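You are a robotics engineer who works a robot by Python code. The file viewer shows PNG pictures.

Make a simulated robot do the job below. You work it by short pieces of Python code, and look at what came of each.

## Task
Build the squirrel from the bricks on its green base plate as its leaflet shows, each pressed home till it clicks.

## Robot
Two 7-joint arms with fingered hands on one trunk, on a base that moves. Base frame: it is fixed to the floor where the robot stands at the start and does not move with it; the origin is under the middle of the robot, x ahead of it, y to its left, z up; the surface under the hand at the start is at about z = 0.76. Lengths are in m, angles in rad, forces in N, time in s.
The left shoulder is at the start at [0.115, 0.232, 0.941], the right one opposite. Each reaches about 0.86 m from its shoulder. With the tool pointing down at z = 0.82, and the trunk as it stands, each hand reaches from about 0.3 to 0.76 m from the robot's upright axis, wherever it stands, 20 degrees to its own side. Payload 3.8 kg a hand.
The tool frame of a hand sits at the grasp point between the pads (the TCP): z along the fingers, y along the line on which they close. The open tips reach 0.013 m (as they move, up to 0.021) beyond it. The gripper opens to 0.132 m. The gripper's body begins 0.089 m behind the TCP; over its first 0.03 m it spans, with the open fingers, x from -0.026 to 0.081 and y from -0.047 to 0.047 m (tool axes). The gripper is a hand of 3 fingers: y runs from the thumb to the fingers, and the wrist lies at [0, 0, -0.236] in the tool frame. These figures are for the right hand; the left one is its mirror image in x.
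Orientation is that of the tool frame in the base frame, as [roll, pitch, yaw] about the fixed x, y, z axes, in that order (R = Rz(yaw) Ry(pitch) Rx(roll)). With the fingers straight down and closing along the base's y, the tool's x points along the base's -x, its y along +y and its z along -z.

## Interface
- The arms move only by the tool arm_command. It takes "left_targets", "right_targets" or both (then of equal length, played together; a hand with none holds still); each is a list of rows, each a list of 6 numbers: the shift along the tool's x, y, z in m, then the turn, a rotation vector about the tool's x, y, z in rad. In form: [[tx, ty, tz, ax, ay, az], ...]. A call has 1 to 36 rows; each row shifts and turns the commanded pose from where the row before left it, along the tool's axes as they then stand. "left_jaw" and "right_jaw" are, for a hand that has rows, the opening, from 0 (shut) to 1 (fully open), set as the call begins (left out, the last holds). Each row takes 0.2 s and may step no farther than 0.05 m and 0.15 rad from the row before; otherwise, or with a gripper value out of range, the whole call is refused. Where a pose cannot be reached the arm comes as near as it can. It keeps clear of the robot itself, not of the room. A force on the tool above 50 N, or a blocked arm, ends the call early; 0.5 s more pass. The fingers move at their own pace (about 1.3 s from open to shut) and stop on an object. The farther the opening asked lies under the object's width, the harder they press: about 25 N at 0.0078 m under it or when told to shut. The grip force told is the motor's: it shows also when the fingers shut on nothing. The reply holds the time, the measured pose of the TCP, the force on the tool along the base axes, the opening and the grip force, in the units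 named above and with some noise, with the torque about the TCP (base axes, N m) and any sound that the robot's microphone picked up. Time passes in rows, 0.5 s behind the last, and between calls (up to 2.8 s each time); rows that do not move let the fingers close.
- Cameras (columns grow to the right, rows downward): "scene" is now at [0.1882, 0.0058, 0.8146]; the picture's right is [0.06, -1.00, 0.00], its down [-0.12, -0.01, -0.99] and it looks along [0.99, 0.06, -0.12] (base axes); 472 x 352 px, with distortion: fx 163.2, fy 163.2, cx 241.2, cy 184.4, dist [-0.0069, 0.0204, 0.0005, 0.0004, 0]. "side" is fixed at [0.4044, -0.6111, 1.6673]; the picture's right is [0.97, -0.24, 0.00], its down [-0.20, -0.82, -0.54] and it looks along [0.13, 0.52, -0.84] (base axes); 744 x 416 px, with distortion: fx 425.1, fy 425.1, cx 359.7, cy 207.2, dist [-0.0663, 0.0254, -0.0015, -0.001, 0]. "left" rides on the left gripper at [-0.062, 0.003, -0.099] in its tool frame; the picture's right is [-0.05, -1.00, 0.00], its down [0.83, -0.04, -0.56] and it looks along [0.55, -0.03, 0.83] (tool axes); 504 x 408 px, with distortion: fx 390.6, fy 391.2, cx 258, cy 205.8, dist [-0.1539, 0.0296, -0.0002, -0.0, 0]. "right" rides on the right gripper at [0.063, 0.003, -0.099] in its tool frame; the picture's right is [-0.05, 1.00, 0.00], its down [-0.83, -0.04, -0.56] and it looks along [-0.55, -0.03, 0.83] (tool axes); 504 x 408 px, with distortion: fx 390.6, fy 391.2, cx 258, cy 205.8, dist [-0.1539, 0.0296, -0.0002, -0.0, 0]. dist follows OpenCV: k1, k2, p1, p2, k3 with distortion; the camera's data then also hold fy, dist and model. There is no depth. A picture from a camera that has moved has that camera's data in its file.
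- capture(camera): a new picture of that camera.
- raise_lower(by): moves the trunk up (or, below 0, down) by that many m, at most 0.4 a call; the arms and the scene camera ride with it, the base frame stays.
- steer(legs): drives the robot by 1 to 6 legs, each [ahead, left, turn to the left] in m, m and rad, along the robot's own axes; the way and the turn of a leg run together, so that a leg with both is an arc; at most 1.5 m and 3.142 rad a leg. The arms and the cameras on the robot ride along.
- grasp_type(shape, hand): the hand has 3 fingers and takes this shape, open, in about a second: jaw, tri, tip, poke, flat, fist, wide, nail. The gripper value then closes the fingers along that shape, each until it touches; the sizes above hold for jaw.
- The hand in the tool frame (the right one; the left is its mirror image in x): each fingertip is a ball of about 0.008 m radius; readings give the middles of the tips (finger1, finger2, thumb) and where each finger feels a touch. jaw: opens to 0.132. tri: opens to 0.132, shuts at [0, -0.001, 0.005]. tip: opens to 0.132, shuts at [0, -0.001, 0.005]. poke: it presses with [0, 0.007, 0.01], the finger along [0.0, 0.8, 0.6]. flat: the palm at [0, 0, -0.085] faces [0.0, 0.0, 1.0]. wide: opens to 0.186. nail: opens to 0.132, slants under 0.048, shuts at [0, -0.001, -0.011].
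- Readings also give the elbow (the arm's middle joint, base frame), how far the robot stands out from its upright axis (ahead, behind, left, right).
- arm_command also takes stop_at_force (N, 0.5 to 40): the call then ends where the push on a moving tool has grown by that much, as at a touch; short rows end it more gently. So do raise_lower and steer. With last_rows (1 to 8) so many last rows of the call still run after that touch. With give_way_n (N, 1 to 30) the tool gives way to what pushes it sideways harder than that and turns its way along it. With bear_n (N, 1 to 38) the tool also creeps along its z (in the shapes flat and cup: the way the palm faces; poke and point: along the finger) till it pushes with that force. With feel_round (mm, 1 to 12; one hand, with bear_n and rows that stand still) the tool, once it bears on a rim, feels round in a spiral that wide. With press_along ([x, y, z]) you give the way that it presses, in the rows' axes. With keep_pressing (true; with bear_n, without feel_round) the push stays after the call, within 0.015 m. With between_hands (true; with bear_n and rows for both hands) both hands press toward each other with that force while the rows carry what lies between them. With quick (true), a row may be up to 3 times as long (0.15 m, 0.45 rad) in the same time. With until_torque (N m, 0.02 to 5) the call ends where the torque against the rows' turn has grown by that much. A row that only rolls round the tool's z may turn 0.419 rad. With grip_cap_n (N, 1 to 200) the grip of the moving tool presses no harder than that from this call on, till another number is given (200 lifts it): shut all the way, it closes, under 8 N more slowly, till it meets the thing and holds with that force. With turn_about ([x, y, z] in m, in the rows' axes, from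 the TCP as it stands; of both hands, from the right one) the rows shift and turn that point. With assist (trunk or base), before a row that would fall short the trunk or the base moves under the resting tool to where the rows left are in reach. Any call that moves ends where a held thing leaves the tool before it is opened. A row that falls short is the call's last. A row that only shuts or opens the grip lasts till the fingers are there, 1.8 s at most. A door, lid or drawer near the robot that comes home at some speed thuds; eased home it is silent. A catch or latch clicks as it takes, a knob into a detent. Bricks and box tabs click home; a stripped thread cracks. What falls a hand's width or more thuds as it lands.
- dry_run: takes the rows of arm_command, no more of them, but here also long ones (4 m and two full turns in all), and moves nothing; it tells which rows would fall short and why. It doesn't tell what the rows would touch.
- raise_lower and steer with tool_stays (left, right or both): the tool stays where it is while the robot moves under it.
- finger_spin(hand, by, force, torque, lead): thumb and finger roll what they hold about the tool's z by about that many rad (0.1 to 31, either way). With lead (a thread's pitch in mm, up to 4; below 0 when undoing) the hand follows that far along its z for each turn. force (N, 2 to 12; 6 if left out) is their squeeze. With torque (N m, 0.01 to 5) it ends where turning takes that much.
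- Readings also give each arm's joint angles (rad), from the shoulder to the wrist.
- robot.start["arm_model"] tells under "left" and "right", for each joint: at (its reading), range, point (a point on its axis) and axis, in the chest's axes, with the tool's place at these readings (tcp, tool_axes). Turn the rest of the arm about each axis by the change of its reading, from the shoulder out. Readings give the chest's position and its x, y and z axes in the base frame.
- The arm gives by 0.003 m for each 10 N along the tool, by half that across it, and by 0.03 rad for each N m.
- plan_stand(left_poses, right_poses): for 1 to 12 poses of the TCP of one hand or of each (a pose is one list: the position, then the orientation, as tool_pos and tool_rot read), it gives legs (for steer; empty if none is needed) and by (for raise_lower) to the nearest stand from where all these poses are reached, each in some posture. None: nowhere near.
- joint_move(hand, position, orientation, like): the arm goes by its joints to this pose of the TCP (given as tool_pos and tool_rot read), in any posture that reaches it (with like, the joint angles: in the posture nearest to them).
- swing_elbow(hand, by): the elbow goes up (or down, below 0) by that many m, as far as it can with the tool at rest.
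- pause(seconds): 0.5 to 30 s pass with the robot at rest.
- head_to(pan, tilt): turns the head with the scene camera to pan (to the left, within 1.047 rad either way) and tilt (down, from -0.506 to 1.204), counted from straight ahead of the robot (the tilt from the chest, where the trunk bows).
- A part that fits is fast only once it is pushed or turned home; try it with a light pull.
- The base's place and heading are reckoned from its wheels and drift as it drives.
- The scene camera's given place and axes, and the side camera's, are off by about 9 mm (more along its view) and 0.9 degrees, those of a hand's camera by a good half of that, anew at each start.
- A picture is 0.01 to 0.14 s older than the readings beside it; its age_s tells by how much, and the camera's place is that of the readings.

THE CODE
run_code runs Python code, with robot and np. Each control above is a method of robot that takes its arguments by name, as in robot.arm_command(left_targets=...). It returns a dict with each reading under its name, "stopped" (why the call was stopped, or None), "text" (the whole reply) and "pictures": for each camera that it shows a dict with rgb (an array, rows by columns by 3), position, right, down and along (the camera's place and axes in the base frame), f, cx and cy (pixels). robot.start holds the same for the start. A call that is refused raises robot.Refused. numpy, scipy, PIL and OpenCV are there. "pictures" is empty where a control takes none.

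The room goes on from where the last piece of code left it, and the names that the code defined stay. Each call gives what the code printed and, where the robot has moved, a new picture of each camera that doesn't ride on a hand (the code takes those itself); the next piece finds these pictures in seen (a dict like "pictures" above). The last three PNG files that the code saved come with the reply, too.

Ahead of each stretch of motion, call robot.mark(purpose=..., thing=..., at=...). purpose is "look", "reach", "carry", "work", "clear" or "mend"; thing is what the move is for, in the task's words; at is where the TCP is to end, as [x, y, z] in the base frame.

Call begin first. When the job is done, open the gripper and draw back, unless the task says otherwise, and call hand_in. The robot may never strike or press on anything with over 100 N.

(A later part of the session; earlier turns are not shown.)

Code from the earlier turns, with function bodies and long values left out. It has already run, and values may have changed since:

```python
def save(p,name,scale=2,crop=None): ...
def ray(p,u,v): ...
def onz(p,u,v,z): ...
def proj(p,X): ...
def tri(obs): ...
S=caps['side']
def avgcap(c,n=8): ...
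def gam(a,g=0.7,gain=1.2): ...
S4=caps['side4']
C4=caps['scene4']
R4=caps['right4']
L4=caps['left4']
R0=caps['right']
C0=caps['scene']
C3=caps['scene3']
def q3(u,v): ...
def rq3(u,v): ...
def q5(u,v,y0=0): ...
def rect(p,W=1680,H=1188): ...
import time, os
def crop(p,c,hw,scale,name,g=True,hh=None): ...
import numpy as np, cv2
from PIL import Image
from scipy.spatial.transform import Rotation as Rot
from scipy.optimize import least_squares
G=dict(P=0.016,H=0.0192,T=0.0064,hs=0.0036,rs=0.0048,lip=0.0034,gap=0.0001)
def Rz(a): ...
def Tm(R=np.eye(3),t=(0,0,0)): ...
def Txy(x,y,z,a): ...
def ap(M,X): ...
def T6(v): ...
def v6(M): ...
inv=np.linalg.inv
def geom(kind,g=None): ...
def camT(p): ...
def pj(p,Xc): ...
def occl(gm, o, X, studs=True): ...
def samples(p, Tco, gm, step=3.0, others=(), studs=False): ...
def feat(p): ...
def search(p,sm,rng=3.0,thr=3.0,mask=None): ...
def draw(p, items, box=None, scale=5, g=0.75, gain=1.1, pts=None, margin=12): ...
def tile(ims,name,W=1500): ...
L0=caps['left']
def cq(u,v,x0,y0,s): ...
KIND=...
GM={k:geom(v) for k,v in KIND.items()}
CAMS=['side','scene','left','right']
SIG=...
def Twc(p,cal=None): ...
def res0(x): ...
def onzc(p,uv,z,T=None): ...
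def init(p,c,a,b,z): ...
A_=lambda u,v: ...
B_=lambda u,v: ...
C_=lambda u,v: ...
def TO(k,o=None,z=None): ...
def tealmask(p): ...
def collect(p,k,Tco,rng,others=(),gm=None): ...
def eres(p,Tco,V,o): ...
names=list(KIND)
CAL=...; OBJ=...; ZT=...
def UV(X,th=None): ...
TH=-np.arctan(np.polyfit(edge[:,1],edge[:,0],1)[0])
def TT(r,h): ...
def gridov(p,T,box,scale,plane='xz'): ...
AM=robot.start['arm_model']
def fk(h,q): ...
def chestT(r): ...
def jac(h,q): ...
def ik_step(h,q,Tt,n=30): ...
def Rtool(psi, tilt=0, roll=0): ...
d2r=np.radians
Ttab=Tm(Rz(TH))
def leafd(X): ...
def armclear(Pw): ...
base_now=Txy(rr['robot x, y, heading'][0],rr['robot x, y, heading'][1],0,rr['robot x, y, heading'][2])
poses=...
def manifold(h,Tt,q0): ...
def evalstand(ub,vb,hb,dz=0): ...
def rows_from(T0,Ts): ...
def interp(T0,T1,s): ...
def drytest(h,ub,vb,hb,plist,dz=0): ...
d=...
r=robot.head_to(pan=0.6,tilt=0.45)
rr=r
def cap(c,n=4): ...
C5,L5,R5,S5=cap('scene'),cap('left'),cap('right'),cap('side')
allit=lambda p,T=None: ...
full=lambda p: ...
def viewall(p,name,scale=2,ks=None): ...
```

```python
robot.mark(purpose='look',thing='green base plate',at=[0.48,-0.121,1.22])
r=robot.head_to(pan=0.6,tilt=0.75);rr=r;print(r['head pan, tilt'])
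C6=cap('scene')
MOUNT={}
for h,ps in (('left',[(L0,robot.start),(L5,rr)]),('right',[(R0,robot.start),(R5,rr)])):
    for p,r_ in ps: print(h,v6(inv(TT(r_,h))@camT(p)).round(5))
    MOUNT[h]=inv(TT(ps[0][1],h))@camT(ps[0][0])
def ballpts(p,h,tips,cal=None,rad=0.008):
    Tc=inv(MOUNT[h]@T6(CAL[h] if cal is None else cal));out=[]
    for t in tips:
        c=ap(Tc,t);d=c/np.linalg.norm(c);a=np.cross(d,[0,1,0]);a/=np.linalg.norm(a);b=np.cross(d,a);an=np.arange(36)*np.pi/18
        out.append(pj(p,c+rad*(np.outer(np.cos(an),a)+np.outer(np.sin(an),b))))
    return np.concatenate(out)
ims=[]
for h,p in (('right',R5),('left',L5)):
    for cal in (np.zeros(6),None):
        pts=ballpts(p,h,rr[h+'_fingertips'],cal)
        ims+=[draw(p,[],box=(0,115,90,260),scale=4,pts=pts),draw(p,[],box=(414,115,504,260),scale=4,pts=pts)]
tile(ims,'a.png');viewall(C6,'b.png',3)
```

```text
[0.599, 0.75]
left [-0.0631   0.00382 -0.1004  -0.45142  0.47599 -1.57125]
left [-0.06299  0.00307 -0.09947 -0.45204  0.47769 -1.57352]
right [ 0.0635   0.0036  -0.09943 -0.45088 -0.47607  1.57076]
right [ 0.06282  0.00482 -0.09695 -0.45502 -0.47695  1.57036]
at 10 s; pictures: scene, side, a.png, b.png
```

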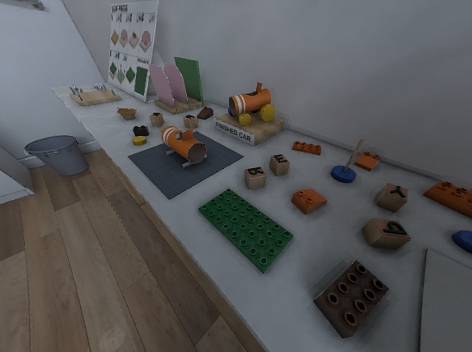

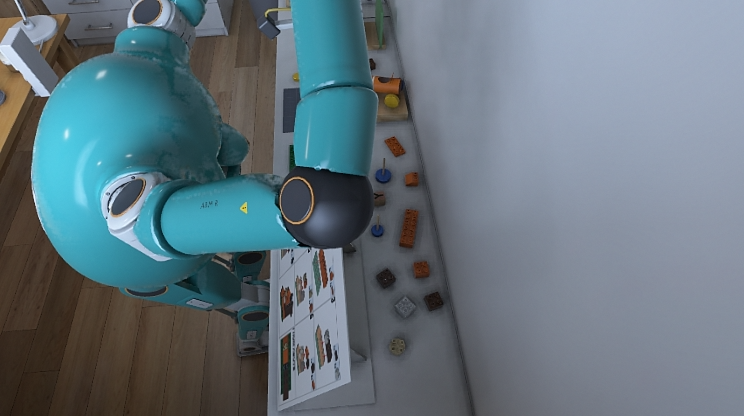

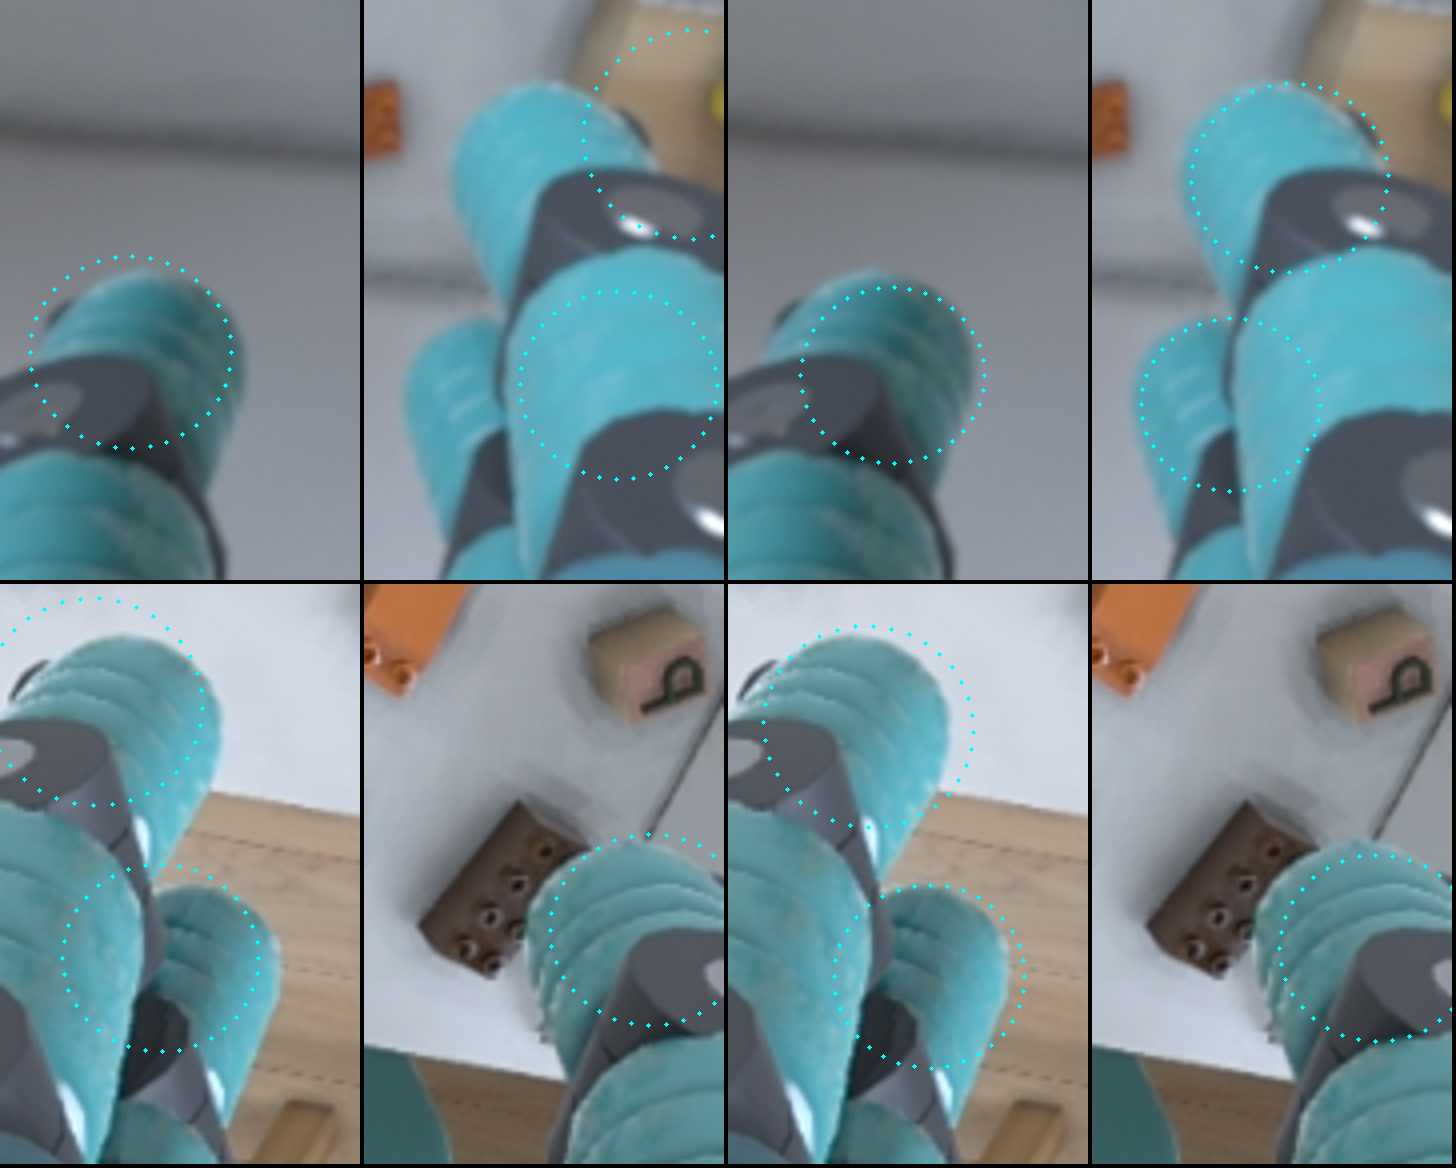

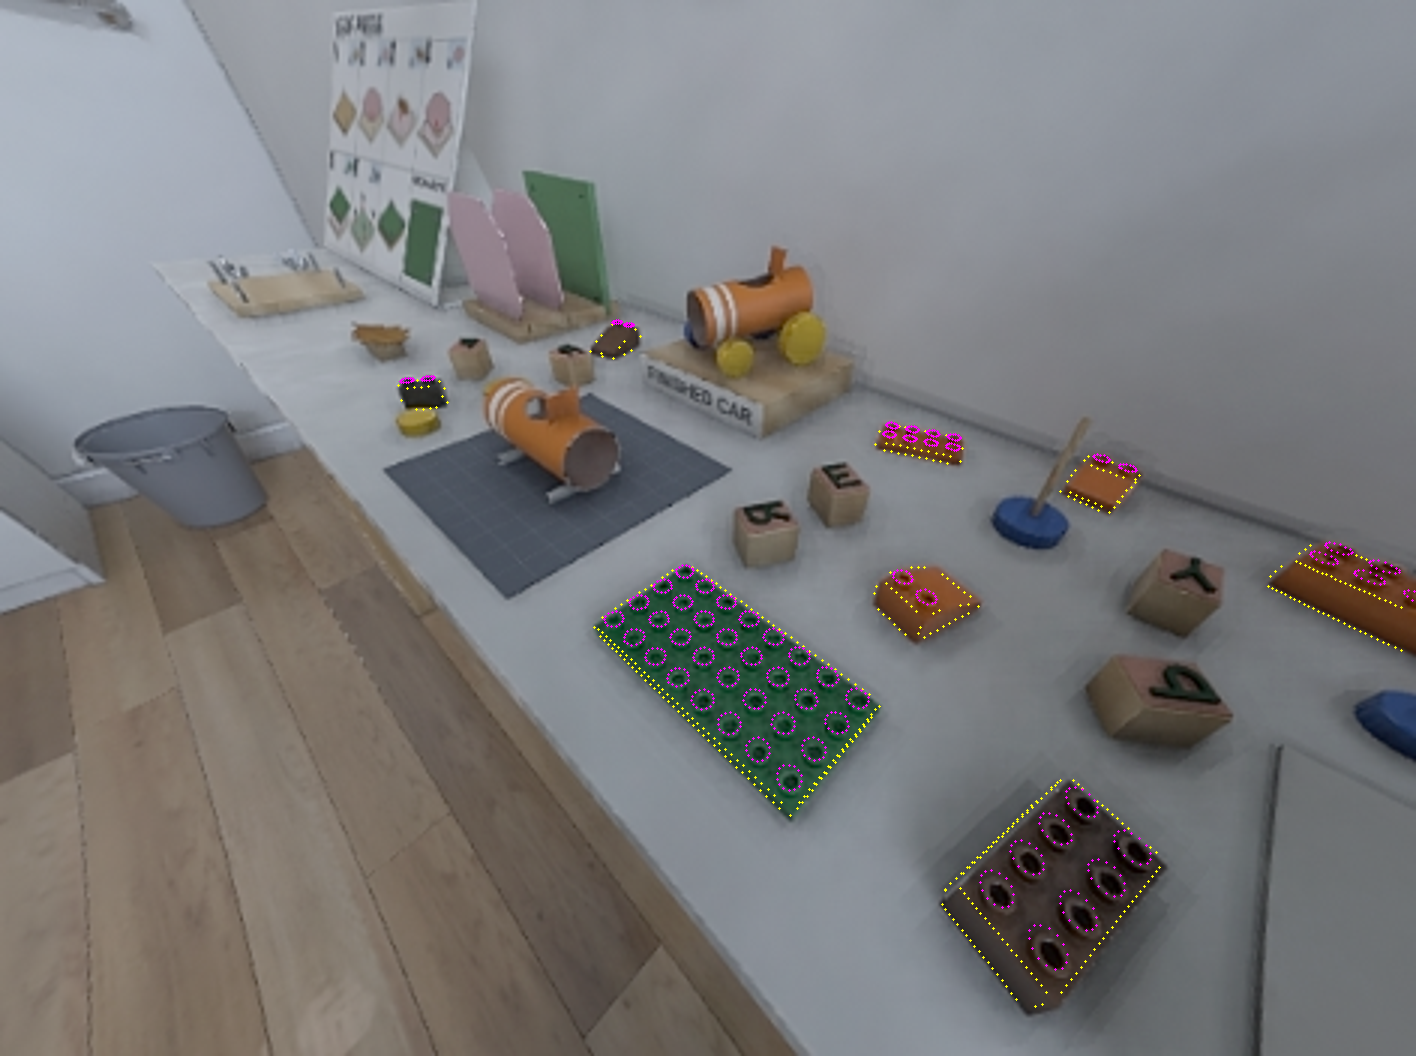

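```python
for i in range(4):
    c=robot.capture(camera='right');p=c['pictures']['right'];print(p['position'],p['along'],p['age_s'],c['text'][:80].replace('\n',' | '))
print(R5['position'],R5['along'],rr['right_tool_pos'],rr['right_tool_rot'],rr['chest position'],rr['robot x, y, heading'])
print(v6(inv(TT(rr,'right'))@camT(p)).round(5))
print(r['text'])
```

```text
[ 0.4127 -0.116   1.3192] [ 0.5555 -0.0316 -0.8309] 0.134 taken
[ 0.4127 -0.116   1.3192] [ 0.5555 -0.0316 -0.8309] 0.134 taken
[ 0.4127 -0.116   1.3192] [ 0.5555 -0.0316 -0.8309] 0.134 taken
[ 0.4127 -0.116   1.3192] [ 0.5555 -0.0316 -0.8309] 0.134 taken
[ 0.4128 -0.116   1.3192] [ 0.5555 -0.0316 -0.8309] [0.4755, -0.1213, 1.2222] [-3.139, -0.001, 3.138] [0.1475, -0.0005, 1.1268] [0.1226, -0.0003, -0.009]
[ 0.06292  0.00482 -0.09695 -0.45502 -0.47695  1.57027]
time_s: 9.6
left_tool_pos: [0.6244, 0.2847, 1.1612]
left_tool_rot: [-3.138, -0.001, 3.138]
left_force: [0.3, -0.4, -0.4]
left_torque: [0.0, 0.01, -0.01]
left_opening: 0.132
left_gripper_force: 0.1
left_shape: jaw
left_fingertips: [[-0.0121, 0.0741, 0.005], [0.0118, 0.0746, 0.0049], [0.0002, -0.0756, 0.0035]]
left_joint angles: [2.143, 1.297, -1.161, 1.447, -1.243, 2.009, -0.84]
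left_elbow: [0.4085, 0.4417, 1.263]
right_tool_pos: [0.4755, -0.1213, 1.2222]
right_tool_rot: [-3.139, -0.001, 3.138]
right_force: [-0.1, 1.0, 0.1]
right_torque: [0.01, 0.05, 0.0]
right_opening: 0.1319
right_gripper_force: 0.1
right_shape: jaw
right_fingertips: [[0.0119, 0.0741, 0.0044], [-0.0117, 0.0742, 0.0048], [-0.0001, -0.0751, 0.0038]]
right_joint angles: [2.363, 1.082, -1.012, 1.778, 2.258, -2.009, -0.101]
right_elbow: [0.4271, -0.3775, 1.3158]
trunk travel left (down, up): [-0.423, 0.058]
robot x, y, heading: [0.1226, -0.0003, -0.009]
stands out: [0.588, 0.28, 0.511, 0.448]
chest position: [0.1475, -0.0005, 1.1268]
chest axes: [[0.9379, -0.0026, -0.3469], [0.0027, 1.0, 0.0], [0.3469, -0.001, 0.9379]]
head pan, tilt: [0.599, 0.75]
at 10 s; pictures: none, as the robot has not moved
```

```python
r4={'left_tool_pos':[0.5005,0.2863,1.1601],'left_tool_rot':[-3.135,-0.006,-3.14],'right_tool_pos':[0.3523,-0.1194,1.2196],'right_tool_rot':[3.141,-0.002,-3.14]}
for h,ps in (('left',[(L0,robot.start),(L4,r4),(L5,rr)]),('right',[(R0,robot.start),(R4,r4),(R5,rr)])):
    for p,r_ in ps: print(h,v6(inv(TT(r_,h))@camT(p)).round(5),p['position'],p['along'])
print(robot.start['right_tool_pos'],robot.start['right_tool_rot'],robot.start['pictures'].keys())
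import inspect
print([m for m in dir(robot) if not m.startswith('_')])
```

```text
left [-0.0631   0.00382 -0.1004  -0.45142  0.47599 -1.57125] [0.5632 0.2898 1.0619] [-0.5539 -0.0289 -0.832 ]
left [-0.06191  0.00254 -0.09969 -0.45294  0.47371 -1.57114] [0.563  0.2896 1.2594] [-0.5586 -0.0331 -0.8288]
left [-0.06299  0.00307 -0.09947 -0.45204  0.47769 -1.57352] [0.6875 0.2879 1.2606] [-0.5559 -0.0315 -0.8307]
right [ 0.0635   0.0036  -0.09943 -0.45088 -0.47607  1.57076] [ 0.2896 -0.1159  1.1209] [ 0.5555 -0.0285 -0.8311]
right [ 0.06169  0.00386 -0.09987 -0.4489  -0.47974  1.57107] [ 0.2908 -0.1157  1.3196] [ 0.5529 -0.0315 -0.8327]
right [ 0.06282  0.00482 -0.09695 -0.45502 -0.47695  1.57036] [ 0.4128 -0.116   1.3192] [ 0.5555 -0.0316 -0.8309]
[0.3533, -0.1194, 1.0216] [3.141, 0.002, -3.141] dict_keys(['scene', 'right', 'left', 'side'])
['Refused', 'start']
at 10 s; pictures: none, as the robot has not moved
```

```python
G.update(H=0.0192,T=0.0064,lip=0.006,hs=0.0042)
GM={k:geom(v) for k,v in KIND.items()}
MS={'left':[],'right':[]}
for h,ps in (('left',[(L0,robot.start),(L4,r4),(L5,rr)]),('right',[(R0,robot.start),(R4,r4),(R5,rr)])):
    for p,r_ in ps: MS[h].append(v6(inv(TT(r_,h))@camT(p)))
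rv=(np.mean(MS['right'],0)[3:]+np.mean(MS['left'],0)[3:]*[1,-1,-1])/2
MOUNT={'right':T6(np.r_[0.0627,0.0034,-0.0993,rv]),'left':T6(np.r_[-0.0625,0.0034,-0.0993,rv*[1,-1,-1]])}
for p in (S,S4,L0,L4,R0,R4,C0,C3,C4): p['ep']=0
S5['ep']=0
EP=np.zeros(3)
def Twc(p,cal=None,ep=None):
    T=camT(p)@T6((cal or CAL)[p['cam']])
    if p.get('ep',1)==0:
        e=EP if ep is None else ep;T=Txy(e[0],e[1],0,e[2])@T
    return T
def balluv(p,h,tip,an,cal,rad):
    c=ap(inv(MOUNT[h]@T6(cal)),tip);d=c/np.linalg.norm(c);a=np.cross([0,1,0],d);a/=np.linalg.norm(a);b=np.cross(d,a)
    return pj(p,c+rad*(np.outer(np.cos(an),a)+np.outer(np.sin(an),b))),pj(p,c[None])[0]
def ballobs(p,h,tip,a0,a1,rng=6):
    an=d2r(np.linspace(a0,a1,12));u,c=balluv(p,h,tip,an,CAL[h],0.008);n=u-c;n/=np.linalg.norm(n,axis=1,keepdims=True)
    off,w=search(p,dict(u=u,n=n),rng,mask=np.zeros(p['rgb'].shape[:2]));return dict(p=p,h=h,tip=np.array(tip),an=an,n=n,m=u+n*off[:,None],w=w)
ft=rr['right_fingertips'];fl=rr['left_fingertips']
BO=[ballobs(R5,'right',ft[0],170,270),ballobs(R5,'right',ft[1],170,250),ballobs(R5,'right',ft[2],-90,10),
    ballobs(L5,'left',fl[0],-90,10,9),ballobs(L5,'left',fl[1],-70,10,9),ballobs(L4,'left',fl[2],170,270,9)]
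views=[(S4,[k for k in KIND if k not in('br2x4','oslope3')]),(L4,['base','oslope3','br2x4','black']),(L0,['base']),(R4,['base','oslope3','br2x4','oplate','oslope2']),(R0,['base','br2x4','oslope3','oslope2']),(C0,['base','br2x4','oslope3']),(C3,['br2x4']),(C4,['br2x4','oslope3','oplate','oslope2']),
 (C5,['base','oslope3','oplate','black','bslope']),(C6,['base','oslope3','oplate','br2x4','black','bslope']),(L5,['base','oslope3','black','br2x4']),(R5,['oslope2','o2x6','white','oplate','br1','tan','o2x2','br2','oslope3'])]
OBJ['tan'][2]=-0.25
def BA(rngs=(2.5,1.5),sigp=(.0003,.0008),verbose=True):
    global CAL,ZT,OBJ,EP,RB,BIAS
    for rng in rngs:
        ob=[(i,p,k,collect(p,k,inv(Twc(p)@T6(p.get('dp',np.zeros(6))))@TO(k),rng)) for i,(p,ks) in enumerate(views) for k in ks]
        ob=[o for o in ob if len(o[3]['w'])>3]
        for i,p,k,o in ob:
            c=pj(p,ap(inv(Twc(p))@TO(k),GM[k]['V'].mean(0)[None]))[0];o['sg']=np.sign(((o['u']-c)*o['n']).sum(1))*(o['nv']==1)*o['w']
            V=GM[k]['V'];o['X']=V[o['I']]*(1-o['s'])+V[o['J']]*o['s']
        no=len(names);n0=33+3*no
        def un(x): return {c:x[6*i:6*i+6] for i,c in enumerate(CAMS)},x[24],x[25:28],x[28],dict(zip(CAMS,x[29:33])),{k:x[33+3*i:36+3*i] for i,k in enumerate(names)},x[n0:].reshape(-1,6)
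        def res(x):
            cal,z,ep,rb,bias,O,dp=un(x);Tc=[inv(Twc(p,cal,ep)@T6(dp[i])) for i,(p,_) in enumerate(views)];To={k:TO(k,O[k],z) for k in names}
            r=[cal[c]/SIG[c] for c in CAMS]+[ep/[.003,.003,.005],[(rb-.008)/.0003],np.array(list(bias.values()))/0.3,(x[33:n0]-x0[33:n0])/np.tile([.02,.02,.1],no),[(O['tan'][2]-x0[35+3*names.index('tan')])/.001],(dp/np.array([sigp[0]]*3+[sigp[1]]*3)).ravel()]
            for i,p,k,o in ob: r.append((((pj(p,ap(Tc[i]@To[k],o['X']))-o['m'])*o['n']).sum(1)*o['w']+bias[p['cam']]*o['sg'])/1.2)
            for b in BO: r.append(((balluv(b['p'],b['h'],b['tip'],b['an'],cal[b['h']],rb)[0]-b['m'])*b['n']).sum(1)*b['w']/3.0)
            return np.concatenate(r)
        x0=np.r_[np.concatenate([CAL[c] for c in CAMS]),ZT,EP,RB,[BIAS[c] for c in CAMS],np.concatenate([OBJ[k] for k in names]),np.concatenate([p.get('dp',np.zeros(6)) for p,_ in views])]
        xs=np.full(len(x0),0.002);xs[29:33]=0.5
        s=least_squares(res,x0,loss='soft_l1',f_scale=0.7,x_scale=xs,max_nfev=8)
        CAL,ZT,EP,RB,BIAS,OBJ,dp=un(s.x)
        for (p,_),d in zip(views,dp): p['dp']=d
    if verbose:
        print('cost',s.cost.round(1),len(s.fun),'ZT',ZT.round(5),'EP',EP.round(4),'RB',RB.round(5),{c:round(float(b),2) for c,b in BIAS.items()});print({c:v.round(4) for c,v in CAL.items()});print((dp*1000).round(1))
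        sd=np.sqrt(np.diag(np.linalg.pinv(s.jac.T@s.jac)));print('sd',(sd[12:25]*1000).round(2))
RB=0.008;BIAS={c:0. for c in CAMS}
t0=time.time();BA((3,2,1.5));print(time.time()-t0)
for k in names: print(k,OBJ[k].round(4),'uv',UV(OBJ[k])[:2].round(3),np.degrees(OBJ[k][2]-TH).round(1))
E_=Txy(EP[0],EP[1],0,EP[2]);Ttab=E_@Tm(Rz(TH));TH1=TH+EP[2]
def toT(X): return ap(inv(Ttab),X)
def w2(p,uv,z): return toT(onzc(p,uv,z,Twc(p)@T6(p.get('dp',np.zeros(6)))))[:2].round(3)
f=lambda u,v:((u+.5)/2.5-.5,(v+.5)/2.5-.5)
for n,(p,uv,z) in dict(b=(R5,f(783,97),.775),Y=(R5,f(768,243),.775),E=(R5,f(1074,197),.775),R=(R5,f(1120,90),.775),top1=(R5,f(881,288),.768),top2=(R5,f(621,203),.768),R2=(L5,f(348,95),.775),F=(L5,f(187,185),.775),y1=(L5,f(330,211),.768),y2=(L5,f(323,350),.768),
   car1=(L5,f(470,325),.79),car2=(L5,f(672,355),.79),stand1=(L5,f(783,92),.78),stand2=(L5,f(465,25),.78),rack=(L5,f(118,33),.77),strut1=(S4,q5(478,257,200),.763),strut2=(S4,q5(532,797,200),.763),lb=(S4,q5(495,100,200),.762)).items(): print(n,w2(p,uv,z))
ims=[]
for h,p in (('right',R5),('left',L4)):
    pts=ballpts(p,h,rr[h+'_fingertips']);ims+=[draw(p,[],box=(0,115,90,260),scale=4,pts=pts),draw(p,[],box=(414,115,504,260),scale=4,pts=pts)]
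tile(ims,'a.png')
```

```text
cost 80.5 2947 ZT 0.76121 EP [ 0.0001  0.0006 -0.0009] RB 0.00794 {'side': -0.06, 'scene': -0.19, 'left': -0.1, 'right': -0.14}
{'side': array([-0.0022, -0.0008,  0.0047, -0.0022, -0.0045,  0.0035]), 'scene': array([ 0.0043, -0.0011, -0.0036,  0.004 ,  0.0055, -0.0176]), 'left': array([ 0.0012, -0.0005, -0.0054,  0.0057, -0.0076,  0.0006]), 'right': array([ 0.0038, -0.0015, -0.0136,  0.006 ,  0.0071, -0.0003])}
[[-0.  -0.   0.  -0.  -0.   0. ]
 [ 0.  -0.2 -0.1  2.6  0.2 -0.2]
 [-0.1  0.1  0.1 -0.2 -0.4  0. ]
 [ 0.1 -0.1 -0.1  0.4  1.1  0.3]
 [-0.3  0.1  0.1 -0.2 -0.7 -0.1]
 [ 0.1  0.  -0.  -0.1  0.1 -0.1]
 [-0.1  0.  -0.1  0.  -0.2 -0. ]
 [ 0.   0.   0.1 -0.1  0.2 -0.1]
 [ 0.1  0.   0.  -0.   0.1  0. ]
 [-0.1 -0.1  0.   0.1 -0.2  0.1]
 [ 0.   0.1  0.  -0.3  0.  -0. ]
 [-0.1  0.  -0.  -0.2 -0.2 -0.1]]
sd [0.46 0.57 0.76 2.32 1.85 2.   0.56 0.59 0.82 1.94 2.45 1.86 0.94]
34.46685338020325
base [0.4168 0.1197 1.4048] uv [0.393 0.183] 89.5
oslope2 [ 0.6861 -0.01    2.906 ] uv [0.679 0.097] 175.5
o2x6 [ 0.635  -0.1461  1.1141] uv [ 0.65  -0.045] 72.8
white [ 0.5665 -0.3321  0.5228] uv [ 0.611 -0.239] 38.9
br2x4 [ 0.4048 -0.0187 -0.3987] uv [0.403 0.045] -13.9
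oplate [0.6777 0.1122 1.7866] uv [0.652 0.217] 111.4
br1 [ 0.5454 -0.2572  0.3952] uv [ 0.579 -0.169] 31.6
tan [ 0.526  -0.4113 -0.25  ] uv [ 0.584 -0.324] -5.3
o2x2 [ 0.629  -0.2573 -0.1585] uv [ 0.661 -0.156] -0.1
br2 [ 0.6318 -0.3357  0.0893] uv [ 0.676 -0.233] 14.1
oslope3 [ 0.5128  0.0543 -0.4493] uv [0.498 0.134] -16.8
black [ 0.4918  0.4917 -2.271 ] uv [0.409 0.563] -121.1
bslope [ 0.6858  0.4519 -3.0371] uv [0.607 0.553] -165.0
b [0.502 0.039]
Y [0.585 0.045]
E [0.534 0.219]
R [0.47  0.228]
top1 [0.607 0.119]
top2 [ 0.573 -0.043]
R2 [0.529 0.518]
F [0.47  0.599]
y1 [0.467 0.525]
y2 [0.386 0.525]
car1 [0.427 0.443]
car2 [0.431 0.336]
stand1 [0.571 0.312]
stand2 [0.572 0.464]
rack [0.541 0.637]
strut1 [ 0.517 -0.091]
strut2 [ 0.518 -0.34 ]
lb [ 0.532 -0.005]
at 10 s; pictures: a.png
```

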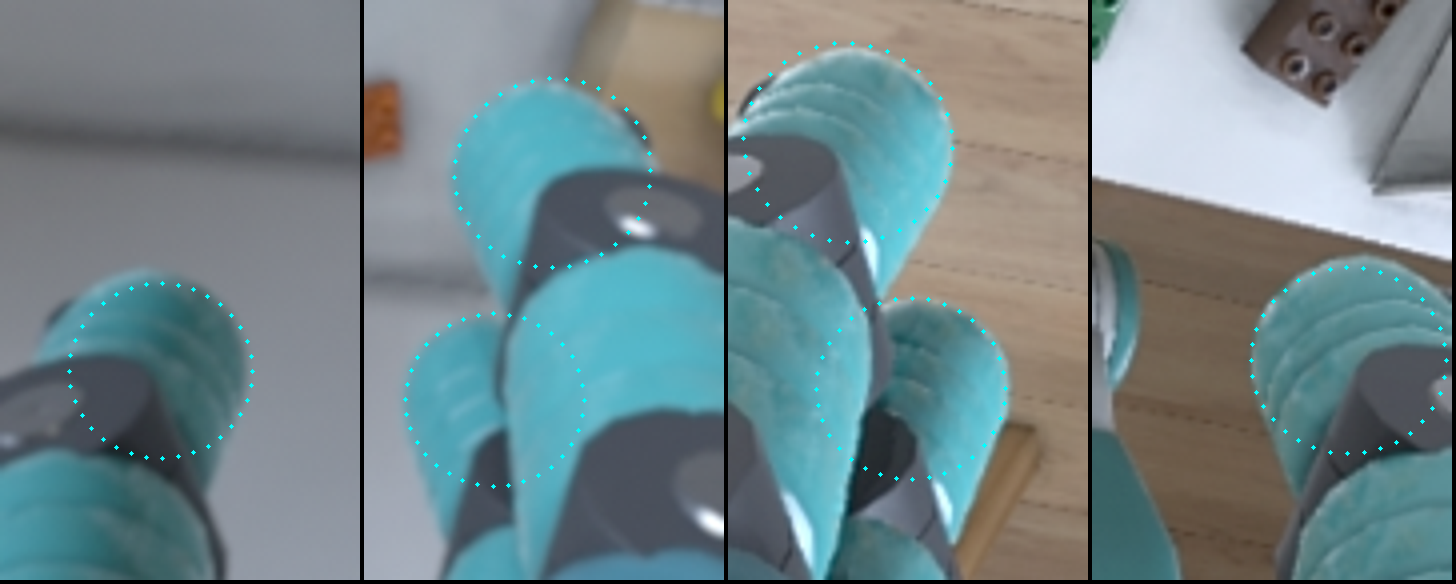

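```python
def toolnow(h):
    p=robot.capture(camera=h)['pictures'][h];return camT(p)@inv(MOUNT[h])
def P2T(w): return Ttab@Tm(Rtool(d2r(w[3]),d2r(w[4]),d2r(w[5])),w[:3])
def T2P(T,near=90):
    M=inv(Ttab)@T;R=M[:3,:3];ps=np.degrees(np.arctan2(R[1,1],R[0,1]));ps=(ps-near+180)%360-180+near
    s=least_squares(lambda a:Rot.from_matrix(Rtool(*d2r(a)).T@R).as_rotvec(),[ps,0,0],xtol=1e-12,ftol=1e-12);return np.r_[M[:3,3],s.x]
PSI={'left':99.,'right':99.}
def pathW(W,vt=0.04,vr=0.125,rad=0.05,ramp=3,endslow=1.0):
    W=[np.array(list(w)+[0]*(6-len(w)),float) for w in W];pts=[W[0]]
    for i in range(1,len(W)-1):
        a,b,c=W[i-1],W[i],W[i+1];la=np.linalg.norm((b-a)[:3])+1e-9;lc=np.linalg.norm((c-b)[:3])+1e-9
        r_=min(rad,la*0.5,lc*0.5);p0=b+(a-b)*r_/la;p2=b+(c-b)*r_/lc
        for t in np.linspace(0,1,12): pts.append((1-t)**2*p0+2*t*(1-t)*b+t*t*p2)
    pts.append(W[-1]);pts=np.array(pts);d=np.diff(pts,axis=0)
    ds=np.maximum(np.linalg.norm(d[:,:3],axis=1)/vt,d2r(np.linalg.norm(d[:,3:],axis=1))/vr)+1e-9;s=np.r_[0,np.cumsum(ds)];L=s[-1]
    n=1
    while True:
        k=np.arange(n)+.5;v=np.minimum(1,np.minimum(k/ramp,(n-k)/(ramp*endslow)))
        if v.sum()>=L: break
        n+=1
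    sk=np.cumsum(v)/v.sum()*L
    return np.stack([np.interp(sk,s,pts[:,j]) for j in range(6)],1)
OBST={'b':(.502,.039,.022,.792),'Y':(.585,.045,.022,.792),'E':(.534,.219,.022,.792),'R':(.47,.228,.022,.792),'top1':(.607,.119,.021,.772),'stick1':(.607,.119,.003,.838),'top2':(.573,-.043,.016,.772),'stick2':(.573,-.043,.003,.838),
 'R2':(.529,.518,.022,.792),'F':(.47,.599,.022,.792),'y1':(.467,.525,.022,.772),'y2':(.386,.525,.016,.772),'carA':(.427,.425,.033,.812),'carB':(.43,.39,.03,.812),'carC':(.431,.355,.033,.828)}
BOXES={'stand':((.571,.312,.76),(.717,.464,.783)),'fincar':((.58,.345,.76),(.70,.44,.87)),'rack':((.541,.637,.76),(.68,.80,.89)),'strut1':((.40,-.095,.76),(.52,-.087,.87)),'strut2':((.40,-.344,.76),(.52,-.336,.87))}
def handpts(h,op):
    P=[];o=op/2+0.008
    for sx,sy in ((.012,1),(-.012,1),(0,-1)):
        for t in np.linspace(0,1,9):
            z=0.009-t*0.098;y=np.interp(t,[0,.55,1],[o,max(o-0.008,0.036),0.025]);P.append((sx,sy*y,z,0.008+0.004*min(1,t*3)))
    for z in (-.1,-.12,-.14):
        for x in (-.014,.014):
            for y in (-.035,0,.035): P.append((x,y,z,.014))
        for y in (-.015,.015): P.append((-.036,y,z,.007))
    for x,z in ((.045,-.115),(.066,-.108),(.075,-.12)):
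        for y in (-.008,.012): P.append((x,y,z,.017))
    for z in (-.17,-.2,-.236): P.append((0,0,z,.038))
    P=np.array(P)
    if h=='left': P[:,0]*=-1
    return P
ONTABLE=set(names)-{'base'}
def handclear(h,Ws,op,skip=()):
    P=handpts(h,op);best={}
    for w in Ws:
        X=ap(inv(Ttab)@P2T(w),P[:,:3]);rd=P[:,3];c={'wall':(0.717-X[:,0]-rd).min(),'leaflet':(leafd(X)-rd).min()}
        ob=dict(OBST)
        for k in ONTABLE:
            if k in skip: continue
            for j,s_ in enumerate(GM[k]['st'] if KIND[k][0]!='slope' else GM[k]['V']*[.6,.6,1]):
                q=toT(ap(TO(k),s_));ob[k+'#%d'%j]=(q[0],q[1],.011,ZT+GM[k]['h']+.004)
        for k,(u,v,r_,z) in ob.items():
            dd=np.hypot(np.maximum(np.hypot(X[:,0]-u,X[:,1]-v)-r_,0),np.maximum(X[:,2]-z,0))-rd;kk=k.split('#')[0];c[kk]=min(c.get(kk,9),dd.min())
        for k,(a,b) in BOXES.items(): c[k]=(np.linalg.norm(np.maximum(np.maximum(np.array(a)-X,X-np.array(b)),0),axis=1)-rd).min()
        for k,v in c.items(): best[k]=min(best.get(k,9),v)
    return {k:round(float(v),3) for k,v in sorted(best.items(),key=lambda t:t[1])[:4]}
LAST={'r':rr}
def brief(r,h):
    LAST['r']=r;T,P,A=fk(h,r[h+'_joint angles']);Pw=ap(inv(Ttab)@chestT(r),P)
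    print(f"t={r['time_s']} stop={r['stopped']} pose={T2P(TT(r,h),PSI[h]).round(4).tolist()} F={r[h+'_force']} Tq={r[h+'_torque']} open={r[h+'_opening']} grip={r[h+'_gripper_force']}\n  elbow={toT(r[h+'_elbow']).round(3)} armclear={np.round(armclear(Pw),3)} q={r[h+'_joint angles']} chest={r['chest position']}")
    std=('time_s','left_tool','right_tool','left_force:','right_force:','left_torque:','right_torque:','left_opening','right_opening','left_gripper','right_gripper','left_shape','right_shape','left_fingertips','right_fingertips','left_joint','right_joint','left_elbow','right_elbow','trunk travel','robot x','stands out','chest','head pan')
    for l in r['text'].split('\n'):
        if not l.startswith(std): print('  |',l)
def plan(h,W,**k):
    T0=toolnow(h);w0=T2P(T0,PSI[h]);Ws=pathW([w0]+list(W),**k);return Ws,rows_from(T0,[P2T(w) for w in Ws])
def go(h,W,op=None,pk={},**kw):
    Ws,rows=plan(h,W,**pk);assert len(rows)<=36,len(rows)
    if op is not None: kw[h+'_jaw']=float(np.clip(op/0.132,0,1))
    r=robot.arm_command(**{h+'_targets':rows},**kw);PSI[h]=T2P(TT(r,h),Ws[-1][3])[3];brief(r,h);return r
def check(h,W,op,skip=(),pk={}):
    Ws,rows=plan(h,W,**pk);print(len(rows),'rows',handclear(h,Ws,op,skip),robot.dry_run(**{h+'_targets':rows})['text'].split('\n')[0]);return Ws
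print(T2P(toolnow('right')))
W=[(.56,.05,1.13,92,4),(.65,.097,1.0,87,9),(.672,.097,.90,85.5,11)]
check('right',W,0.055)
print(handclear('right',[(.684,.097,.784,85.5,11,0)],0.052,('oslope2',)))
```

```text
[ 4.88397856e-01 -4.39908752e-02  1.21998280e+00  9.89089051e+01
  7.20345868e-02  6.45928267e-02]
14 rows {'wall': 0.021, 'stick1': 0.068, 'oslope2': 0.098, 'Y': 0.111} every row is in reach
{'wall': 0.009, 'stick1': 0.023, 'top1': 0.04, 'oplate': 0.044}
at 10 s; pictures: scene, side
```

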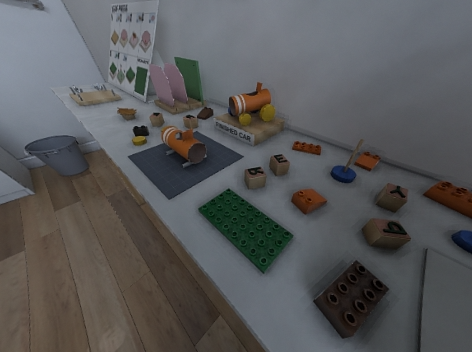

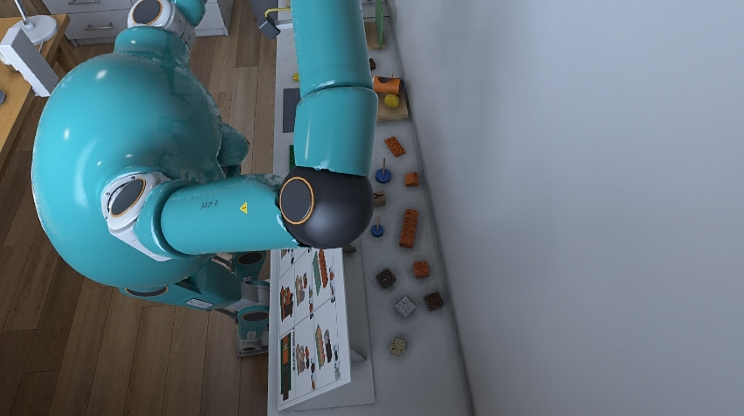

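```python
robot.mark(purpose='reach',thing='orange 2x2 slope brick',at=[0.69,-0.011,0.785])
r=go('right',[(.56,.05,1.13,92,4),(.655,.097,1.0,86,10)],op=0.054)
print(r['right_fingertips'])
R6=cap('right');viewall(R6,'a.png',2.5)
```

```text
t=12.1 stop=None pose=[0.6551, 0.0947, 0.9978, 86.0052, 9.8549, 0.2058] F=[0.8, -0.2, 0.6] Tq=[-0.01, -0.03, 0.02] open=0.0541 grip=0.1
  elbow=[ 0.532 -0.189  1.241] armclear=[0.142 0.064] q=[2.18, 0.684, -1.492, 1.484, 1.728, -1.487, -0.093] chest=[0.1473, -0.0006, 1.1272]
  | right joints allow a turn about the tool's z of: [3.142, -2.793]
[[0.0119, 0.0352, 0.0053], [-0.0124, 0.0347, 0.0054], [0.0006, -0.0357, 0.0041]]
at 12 s; pictures: scene, side, a.png
```

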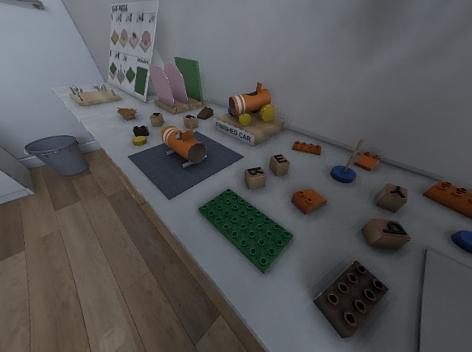

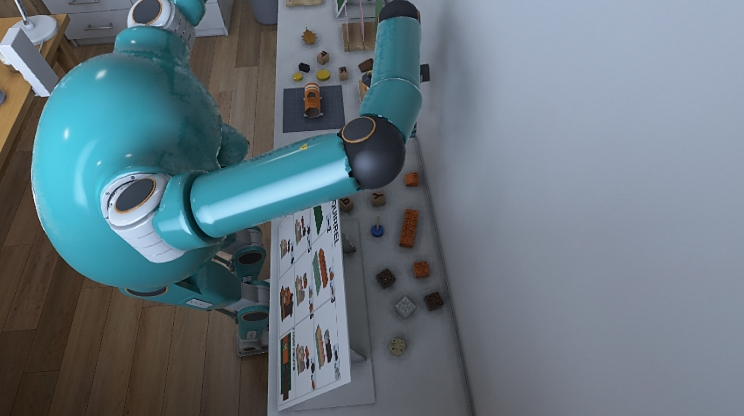

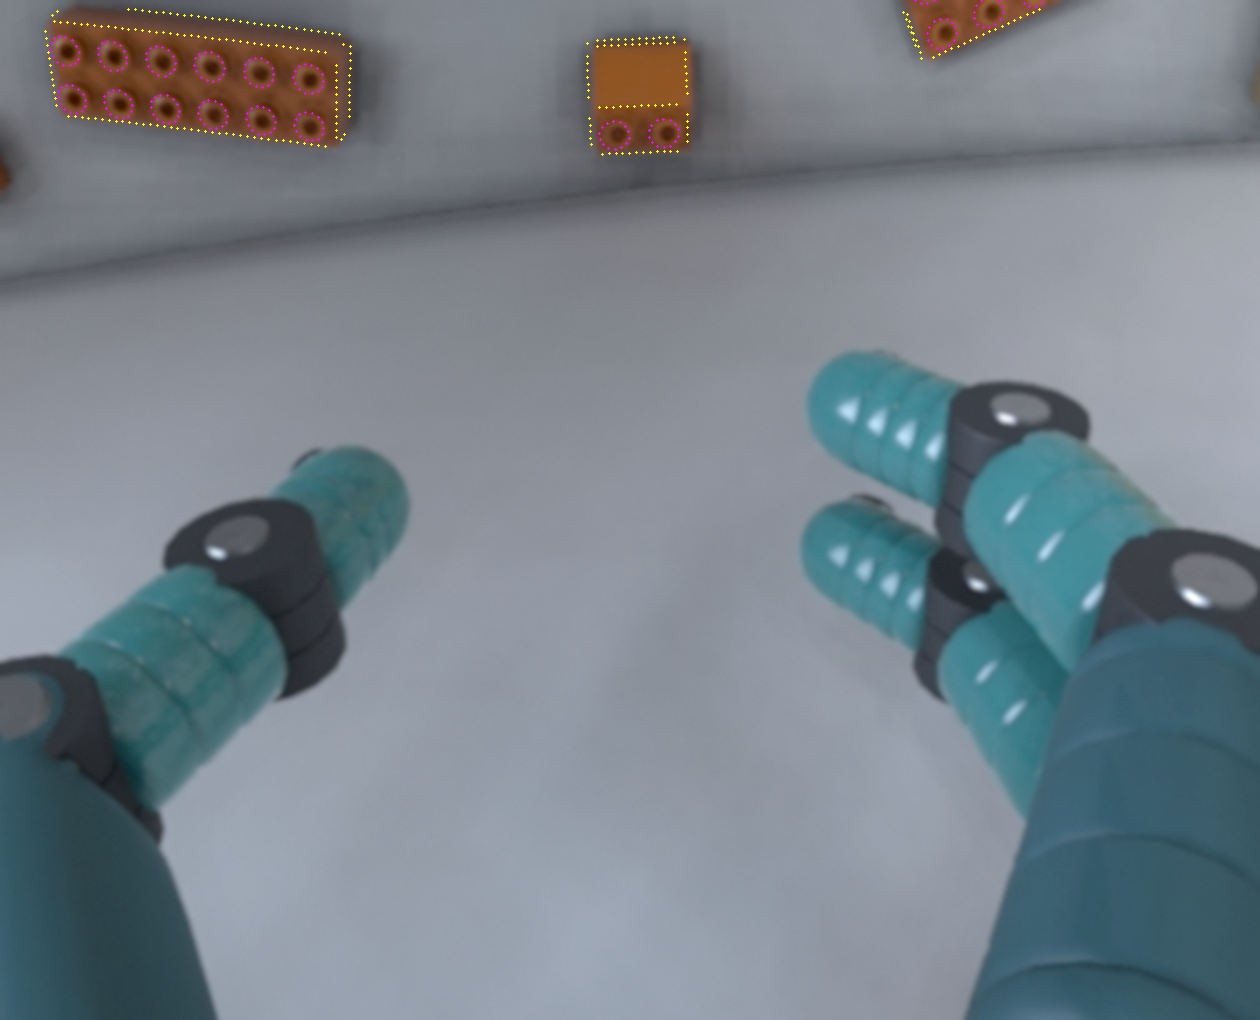

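```python
Tmc=MOUNT['right']@T6(CAL['right'])
def onx(p,uv,x,T):
    q=dict(p);q['position']=T[:3,3];q['right'],q['down'],q['along']=T[:3,0],T[:3,1],T[:3,2];d=ray(q,*uv);return T[:3,3]+d*(x-T[0,3])/d[0]
for n,uv,x in (('f DIP',f(1020,408),.0225),('f PIP',f(1212,580),.024),('t DIP',f(237,536),.0125),('t PIP',f(10,705),.0135)): print(n,onx(R6,uv,x,Tmc).round(4))
def sim(h,Ws,q=None,C=None):
    C=chestT(LAST['r']) if C is None else C;q=np.array(LAST['r'][h+'_joint angles'] if q is None else q,float);cl=[];er=[];lo,hi=np.array(AM[h]['range']).T;mg=[]
    for w in Ws:
        q,e=ik_step(h,q,inv(C)@P2T(w),15);Pw=ap(inv(Ttab)@C,fk(h,q)[1]);cl.append(armclear(Pw));er.append(e);mg.append(np.minimum(q-lo,hi-q))
    mg=np.min(mg,0)
    return q,f"leaf/wall {np.min(cl,0).round(3)} err {max(er):.4f} elbow {Pw[3].round(3)} margin j{mg.argmin()+1} {mg.min():.2f}"
def swing(h,q,by):
    C=chestT(LAST['r']);q=np.array(q,float);T,P,_=fk(h,q);z0=ap(C,P[3])[2]
    for _ in range(60):
        n=np.linalg.svd(jac(h,q)[2])[2][-1];dz=ap(C,fk(h,q+0.02*n)[1][3])[2]-ap(C,fk(h,q)[1][3])[2]
        q,_e=ik_step(h,q+0.02*n*np.sign(dz),T,4)
        if ap(C,fk(h,q)[1][3])[2]>=z0+by: break
    return q
w0=T2P(toolnow('right'))
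legs={'oslope2':[(.684,.097,.784,85,11)],'pl':[(.66,.1,.89,80,11),(.393,.23,.87,0,11),(.393,.23,.79,0,11)],'o2x6':[(.393,.23,.88,0,5),(.62,.1,.92,-17,0),(.65,-.045,.88,-17,0),(.65,-.045,.78,-17,0)],
'pl2':[(.65,-.045,.88,-17,0),(.6,.12,.9,-10,0),(.393,.168,.87,0,0),(.393,.168,.79,0,0)],'br2x4':[(.393,.168,.85,0,0),(.403,.045,.85,-14,0),(.403,.045,.78,-14,0)],'pl3':[(.403,.05,.85,-14,0),(.393,.15,.85,90,0),(.393,.15,.81,90,0)],
'white':[(.393,.15,.9,90,0),(.61,.1,.92,39,0),(.611,-.239,.92,39,0),(.611,-.239,.78,39,0)],'pl4':[(.611,-.239,.92,39,0),(.61,.1,.92,39,0),(.393,.2,.88,0,0),(.393,.2,.81,0,0)],
'tan':[(.393,.2,.9,0,0),(.61,.1,.92,0,0),(.61,-.32,.92,-5,0),(.584,-.324,.78,-5,0)]}
for by in (0,0.04,0.08):
    q=np.array(LAST['r']['right_joint angles']);q=swing('right',q,by) if by else q;w=w0;print('swing',by,q.round(2))
    for k,W in legs.items():
        Ws=pathW([w]+W);q,s_=sim('right',Ws,q);w=Ws[-1];print('  ',k,s_)
```

```text
f DIP [ 0.0225  0.0462 -0.018 ]
f PIP [ 0.024   0.0512 -0.051 ]
t DIP [ 0.0125 -0.041  -0.0212]
t PIP [ 0.0135 -0.0537 -0.0493]
swing 0 [ 2.18  0.68 -1.49  1.48  1.73 -1.49 -0.09]
   oslope2 leaf/wall [0.05  0.038] err 0.0000 elbow [ 0.548 -0.163  1.123] margin j6 0.53
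   pl leaf/wall [0.054 0.039] err 0.0000 elbow [0.473 0.007 1.128] margin j2 0.36
   o2x6 leaf/wall [0.058 0.027] err 0.0000 elbow [ 0.537 -0.296  1.133] margin j2 0.37
   pl2 leaf/wall [0.033 0.027] err 0.0000 elbow [ 0.525 -0.076  1.138] margin j4 0.62
   br2x4 leaf/wall [0.005 0.117] err 0.0000 elbow [ 0.55  -0.184  1.14 ] margin j4 0.24
   pl3 leaf/wall [0.009 0.117] err 0.0000 elbow [ 0.53  -0.091  1.158] margin j4 0.25
   white leaf/wall [0.037 0.066] err 0.0000 elbow [ 0.449 -0.437  1.172] margin j4 0.51
   pl4 leaf/wall [0.04  0.066] err 0.0000 elbow [ 0.506 -0.043  1.179] margin j4 0.51
   tan leaf/wall [0.017 0.067] err 0.0000 elbow [ 0.395 -0.475  1.192] margin j4 0.51
swing 0.04 [ 2.34  0.68 -1.74  1.48  1.9  -1.32 -0.13]
   oslope2 leaf/wall [0.08  0.038] err 0.0000 elbow [ 0.544 -0.143  1.161] margin j1 0.64
   pl leaf/wall [0.082 0.039] err 0.0000 elbow [0.446 0.032 1.188] margin j2 0.31
   o2x6 leaf/wall [0.093 0.027] err 0.0000 elbow [ 0.541 -0.255  1.199] margin j2 0.32
   pl2 leaf/wall [0.095 0.027] err 0.0000 elbow [ 0.485 -0.029  1.232] margin j3 0.50
   br2x4 leaf/wall [0.036 0.157] err 0.0000 elbow [ 0.51  -0.095  1.258] margin j4 0.25
   pl3 leaf/wall [0.04  0.159] err 0.0000 elbow [ 0.503 -0.058  1.231] margin j4 0.26
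   white leaf/wall [0.053 0.066] err 0.0000 elbow [ 0.466 -0.407  1.217] margin j3 0.33
   pl4 leaf/wall [0.055 0.066] err 0.0000 elbow [0.446 0.003 1.265] margin j3 0.34
   tan leaf/wall [0.029 0.067] err 0.0000 elbow [ 0.418 -0.447  1.233] margin j3 0.08
swing 0.08 [ 2.51  0.63 -2.    1.48  2.11 -1.15 -0.22]
   oslope2 leaf/wall [0.085 0.038] err 0.0000 elbow [ 0.533 -0.112  1.197] margin j3 0.41
   pl leaf/wall [0.088 0.039] err 0.0000 elbow [0.394 0.062 1.231] margin j2 0.20
   o2x6 leaf/wall [0.099 0.027] err 0.0000 elbow [ 0.532 -0.19   1.25 ] margin j3 0.10
   pl2 leaf/wall [0.101 0.027] err 0.0000 elbow [0.404 0.028 1.29 ] margin j3 0.10
   br2x4 leaf/wall [0.044 0.263] err 0.0000 elbow [0.384 0.027 1.314] margin j3 0.06
   pl3 leaf/wall [0.047 0.197] err 0.0000 elbow [ 0.47  -0.031  1.272] margin j3 0.08
   white leaf/wall [0.061 0.066] err 0.0000 elbow [ 0.478 -0.376  1.247] margin j3 0.07
   pl4 leaf/wall [0.063 0.066] err 0.0000 elbow [0.4   0.03  1.292] margin j3 0.07
   tan leaf/wall [0.031 0.067] err 0.0000 elbow [ 0.423 -0.44   1.24 ] margin j3 0.00
at 12 s; pictures: none, as the robot has not moved
```

```python
def handpts(h,op):
    P=[];o=op/2+0.008;pip=0.052+(op-0.054)*0.18
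    for sx,sy in ((.012,1),(-.012,1),(0,-1)):
        for z in np.linspace(0.005,-0.089,9):
            y=np.interp(-z,[-.005,.019,.05,.089],[o,o+0.011*(0.132-op)/0.078,pip,0.027]);P.append((sx,sy*y,z,np.interp(-z,[-.005,.019,.05],[.008,.0105,.0125])))
    for z in (-.1,-.12,-.14):
        for x in (-.014,.014):
            for y in (-.033,0,.033): P.append((x,y,z,.014))
        for y in (-.015,.015): P.append((-.036,y,z,.007))
    for x,z in ((.045,-.118),(.068,-.113),(.077,-.122)):
        for y in (-.006,.012): P.append((x,y,z,.017))
    for z in (-.17,-.2,-.236): P.append((0,0,z,.038))
    P=np.array(P)
    if h=='left': P[:,0]*=-1
    return P
def gripW(k,psi_rel,h0,xb=0,yb=0,tilt=0,roll=0,Tb=None,near=None,ztip=0.005):
    # tool waypoint so that the middle between the finger tips lies at (xb,yb,h0) of brick k
    Tb=TO(k) if Tb is None else Tb
    T=Tb@Tm(Rtool(d2r(psi_rel),d2r(tilt),d2r(roll)),(xb,yb,h0))@Tm(t=(0,0,-ztip));return T2P(T,PSI['right'] if near is None else near)
up=lambda w,dz:np.array(w)+[0,0,dz,0,0,0]
wg=gripW('oslope2',-90,0.015,xb=-0.002,tilt=11);print(wg)
W=[up(wg,0.12)-[.006,0,0,0,0,0],up(wg,0.045)-[.002,0,0,0,0,0]]
Ws,rows=plan('right',W);print(handclear('right',Ws,0.054),sim('right',Ws)[1],handclear('right',[wg],0.054,('oslope2',)))
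r=go('right',W)
R7=cap('right');viewall(R7,'a.png',2.5)
```

```text
[6.80148784e-01 9.73716907e-02 7.81117065e-01 8.55468306e+01
 1.09999989e+01 8.07313417e-16]
{'wall': 0.014, 'oslope2': 0.029, 'stick1': 0.051, 'top1': 0.056} leaf/wall [0.071 0.044] err 0.0000 elbow [ 0.549 -0.171  1.149] margin j6 0.53 {'wall': 0.012, 'stick1': 0.026, 'oplate': 0.036, 'top1': 0.038}
t=14.1 stop=None pose=[0.6784, 0.0957, 0.828, 85.4323, 10.8289, -0.034] F=[0.2, 0.6, -0.4] Tq=[-0.02, -0.02, -0.02] open=0.0541 grip=0.1
  elbow=[ 0.549 -0.173  1.152] armclear=[0.072 0.042] q=[1.941, 0.567, -1.639, 1.4, 1.506, -1.232, -0.056] chest=[0.1482, 0.0006, 1.126]
  | right joints allow a turn about the tool's z of: [2.967, -2.967]
at 14 s; pictures: scene, side, a.png
```

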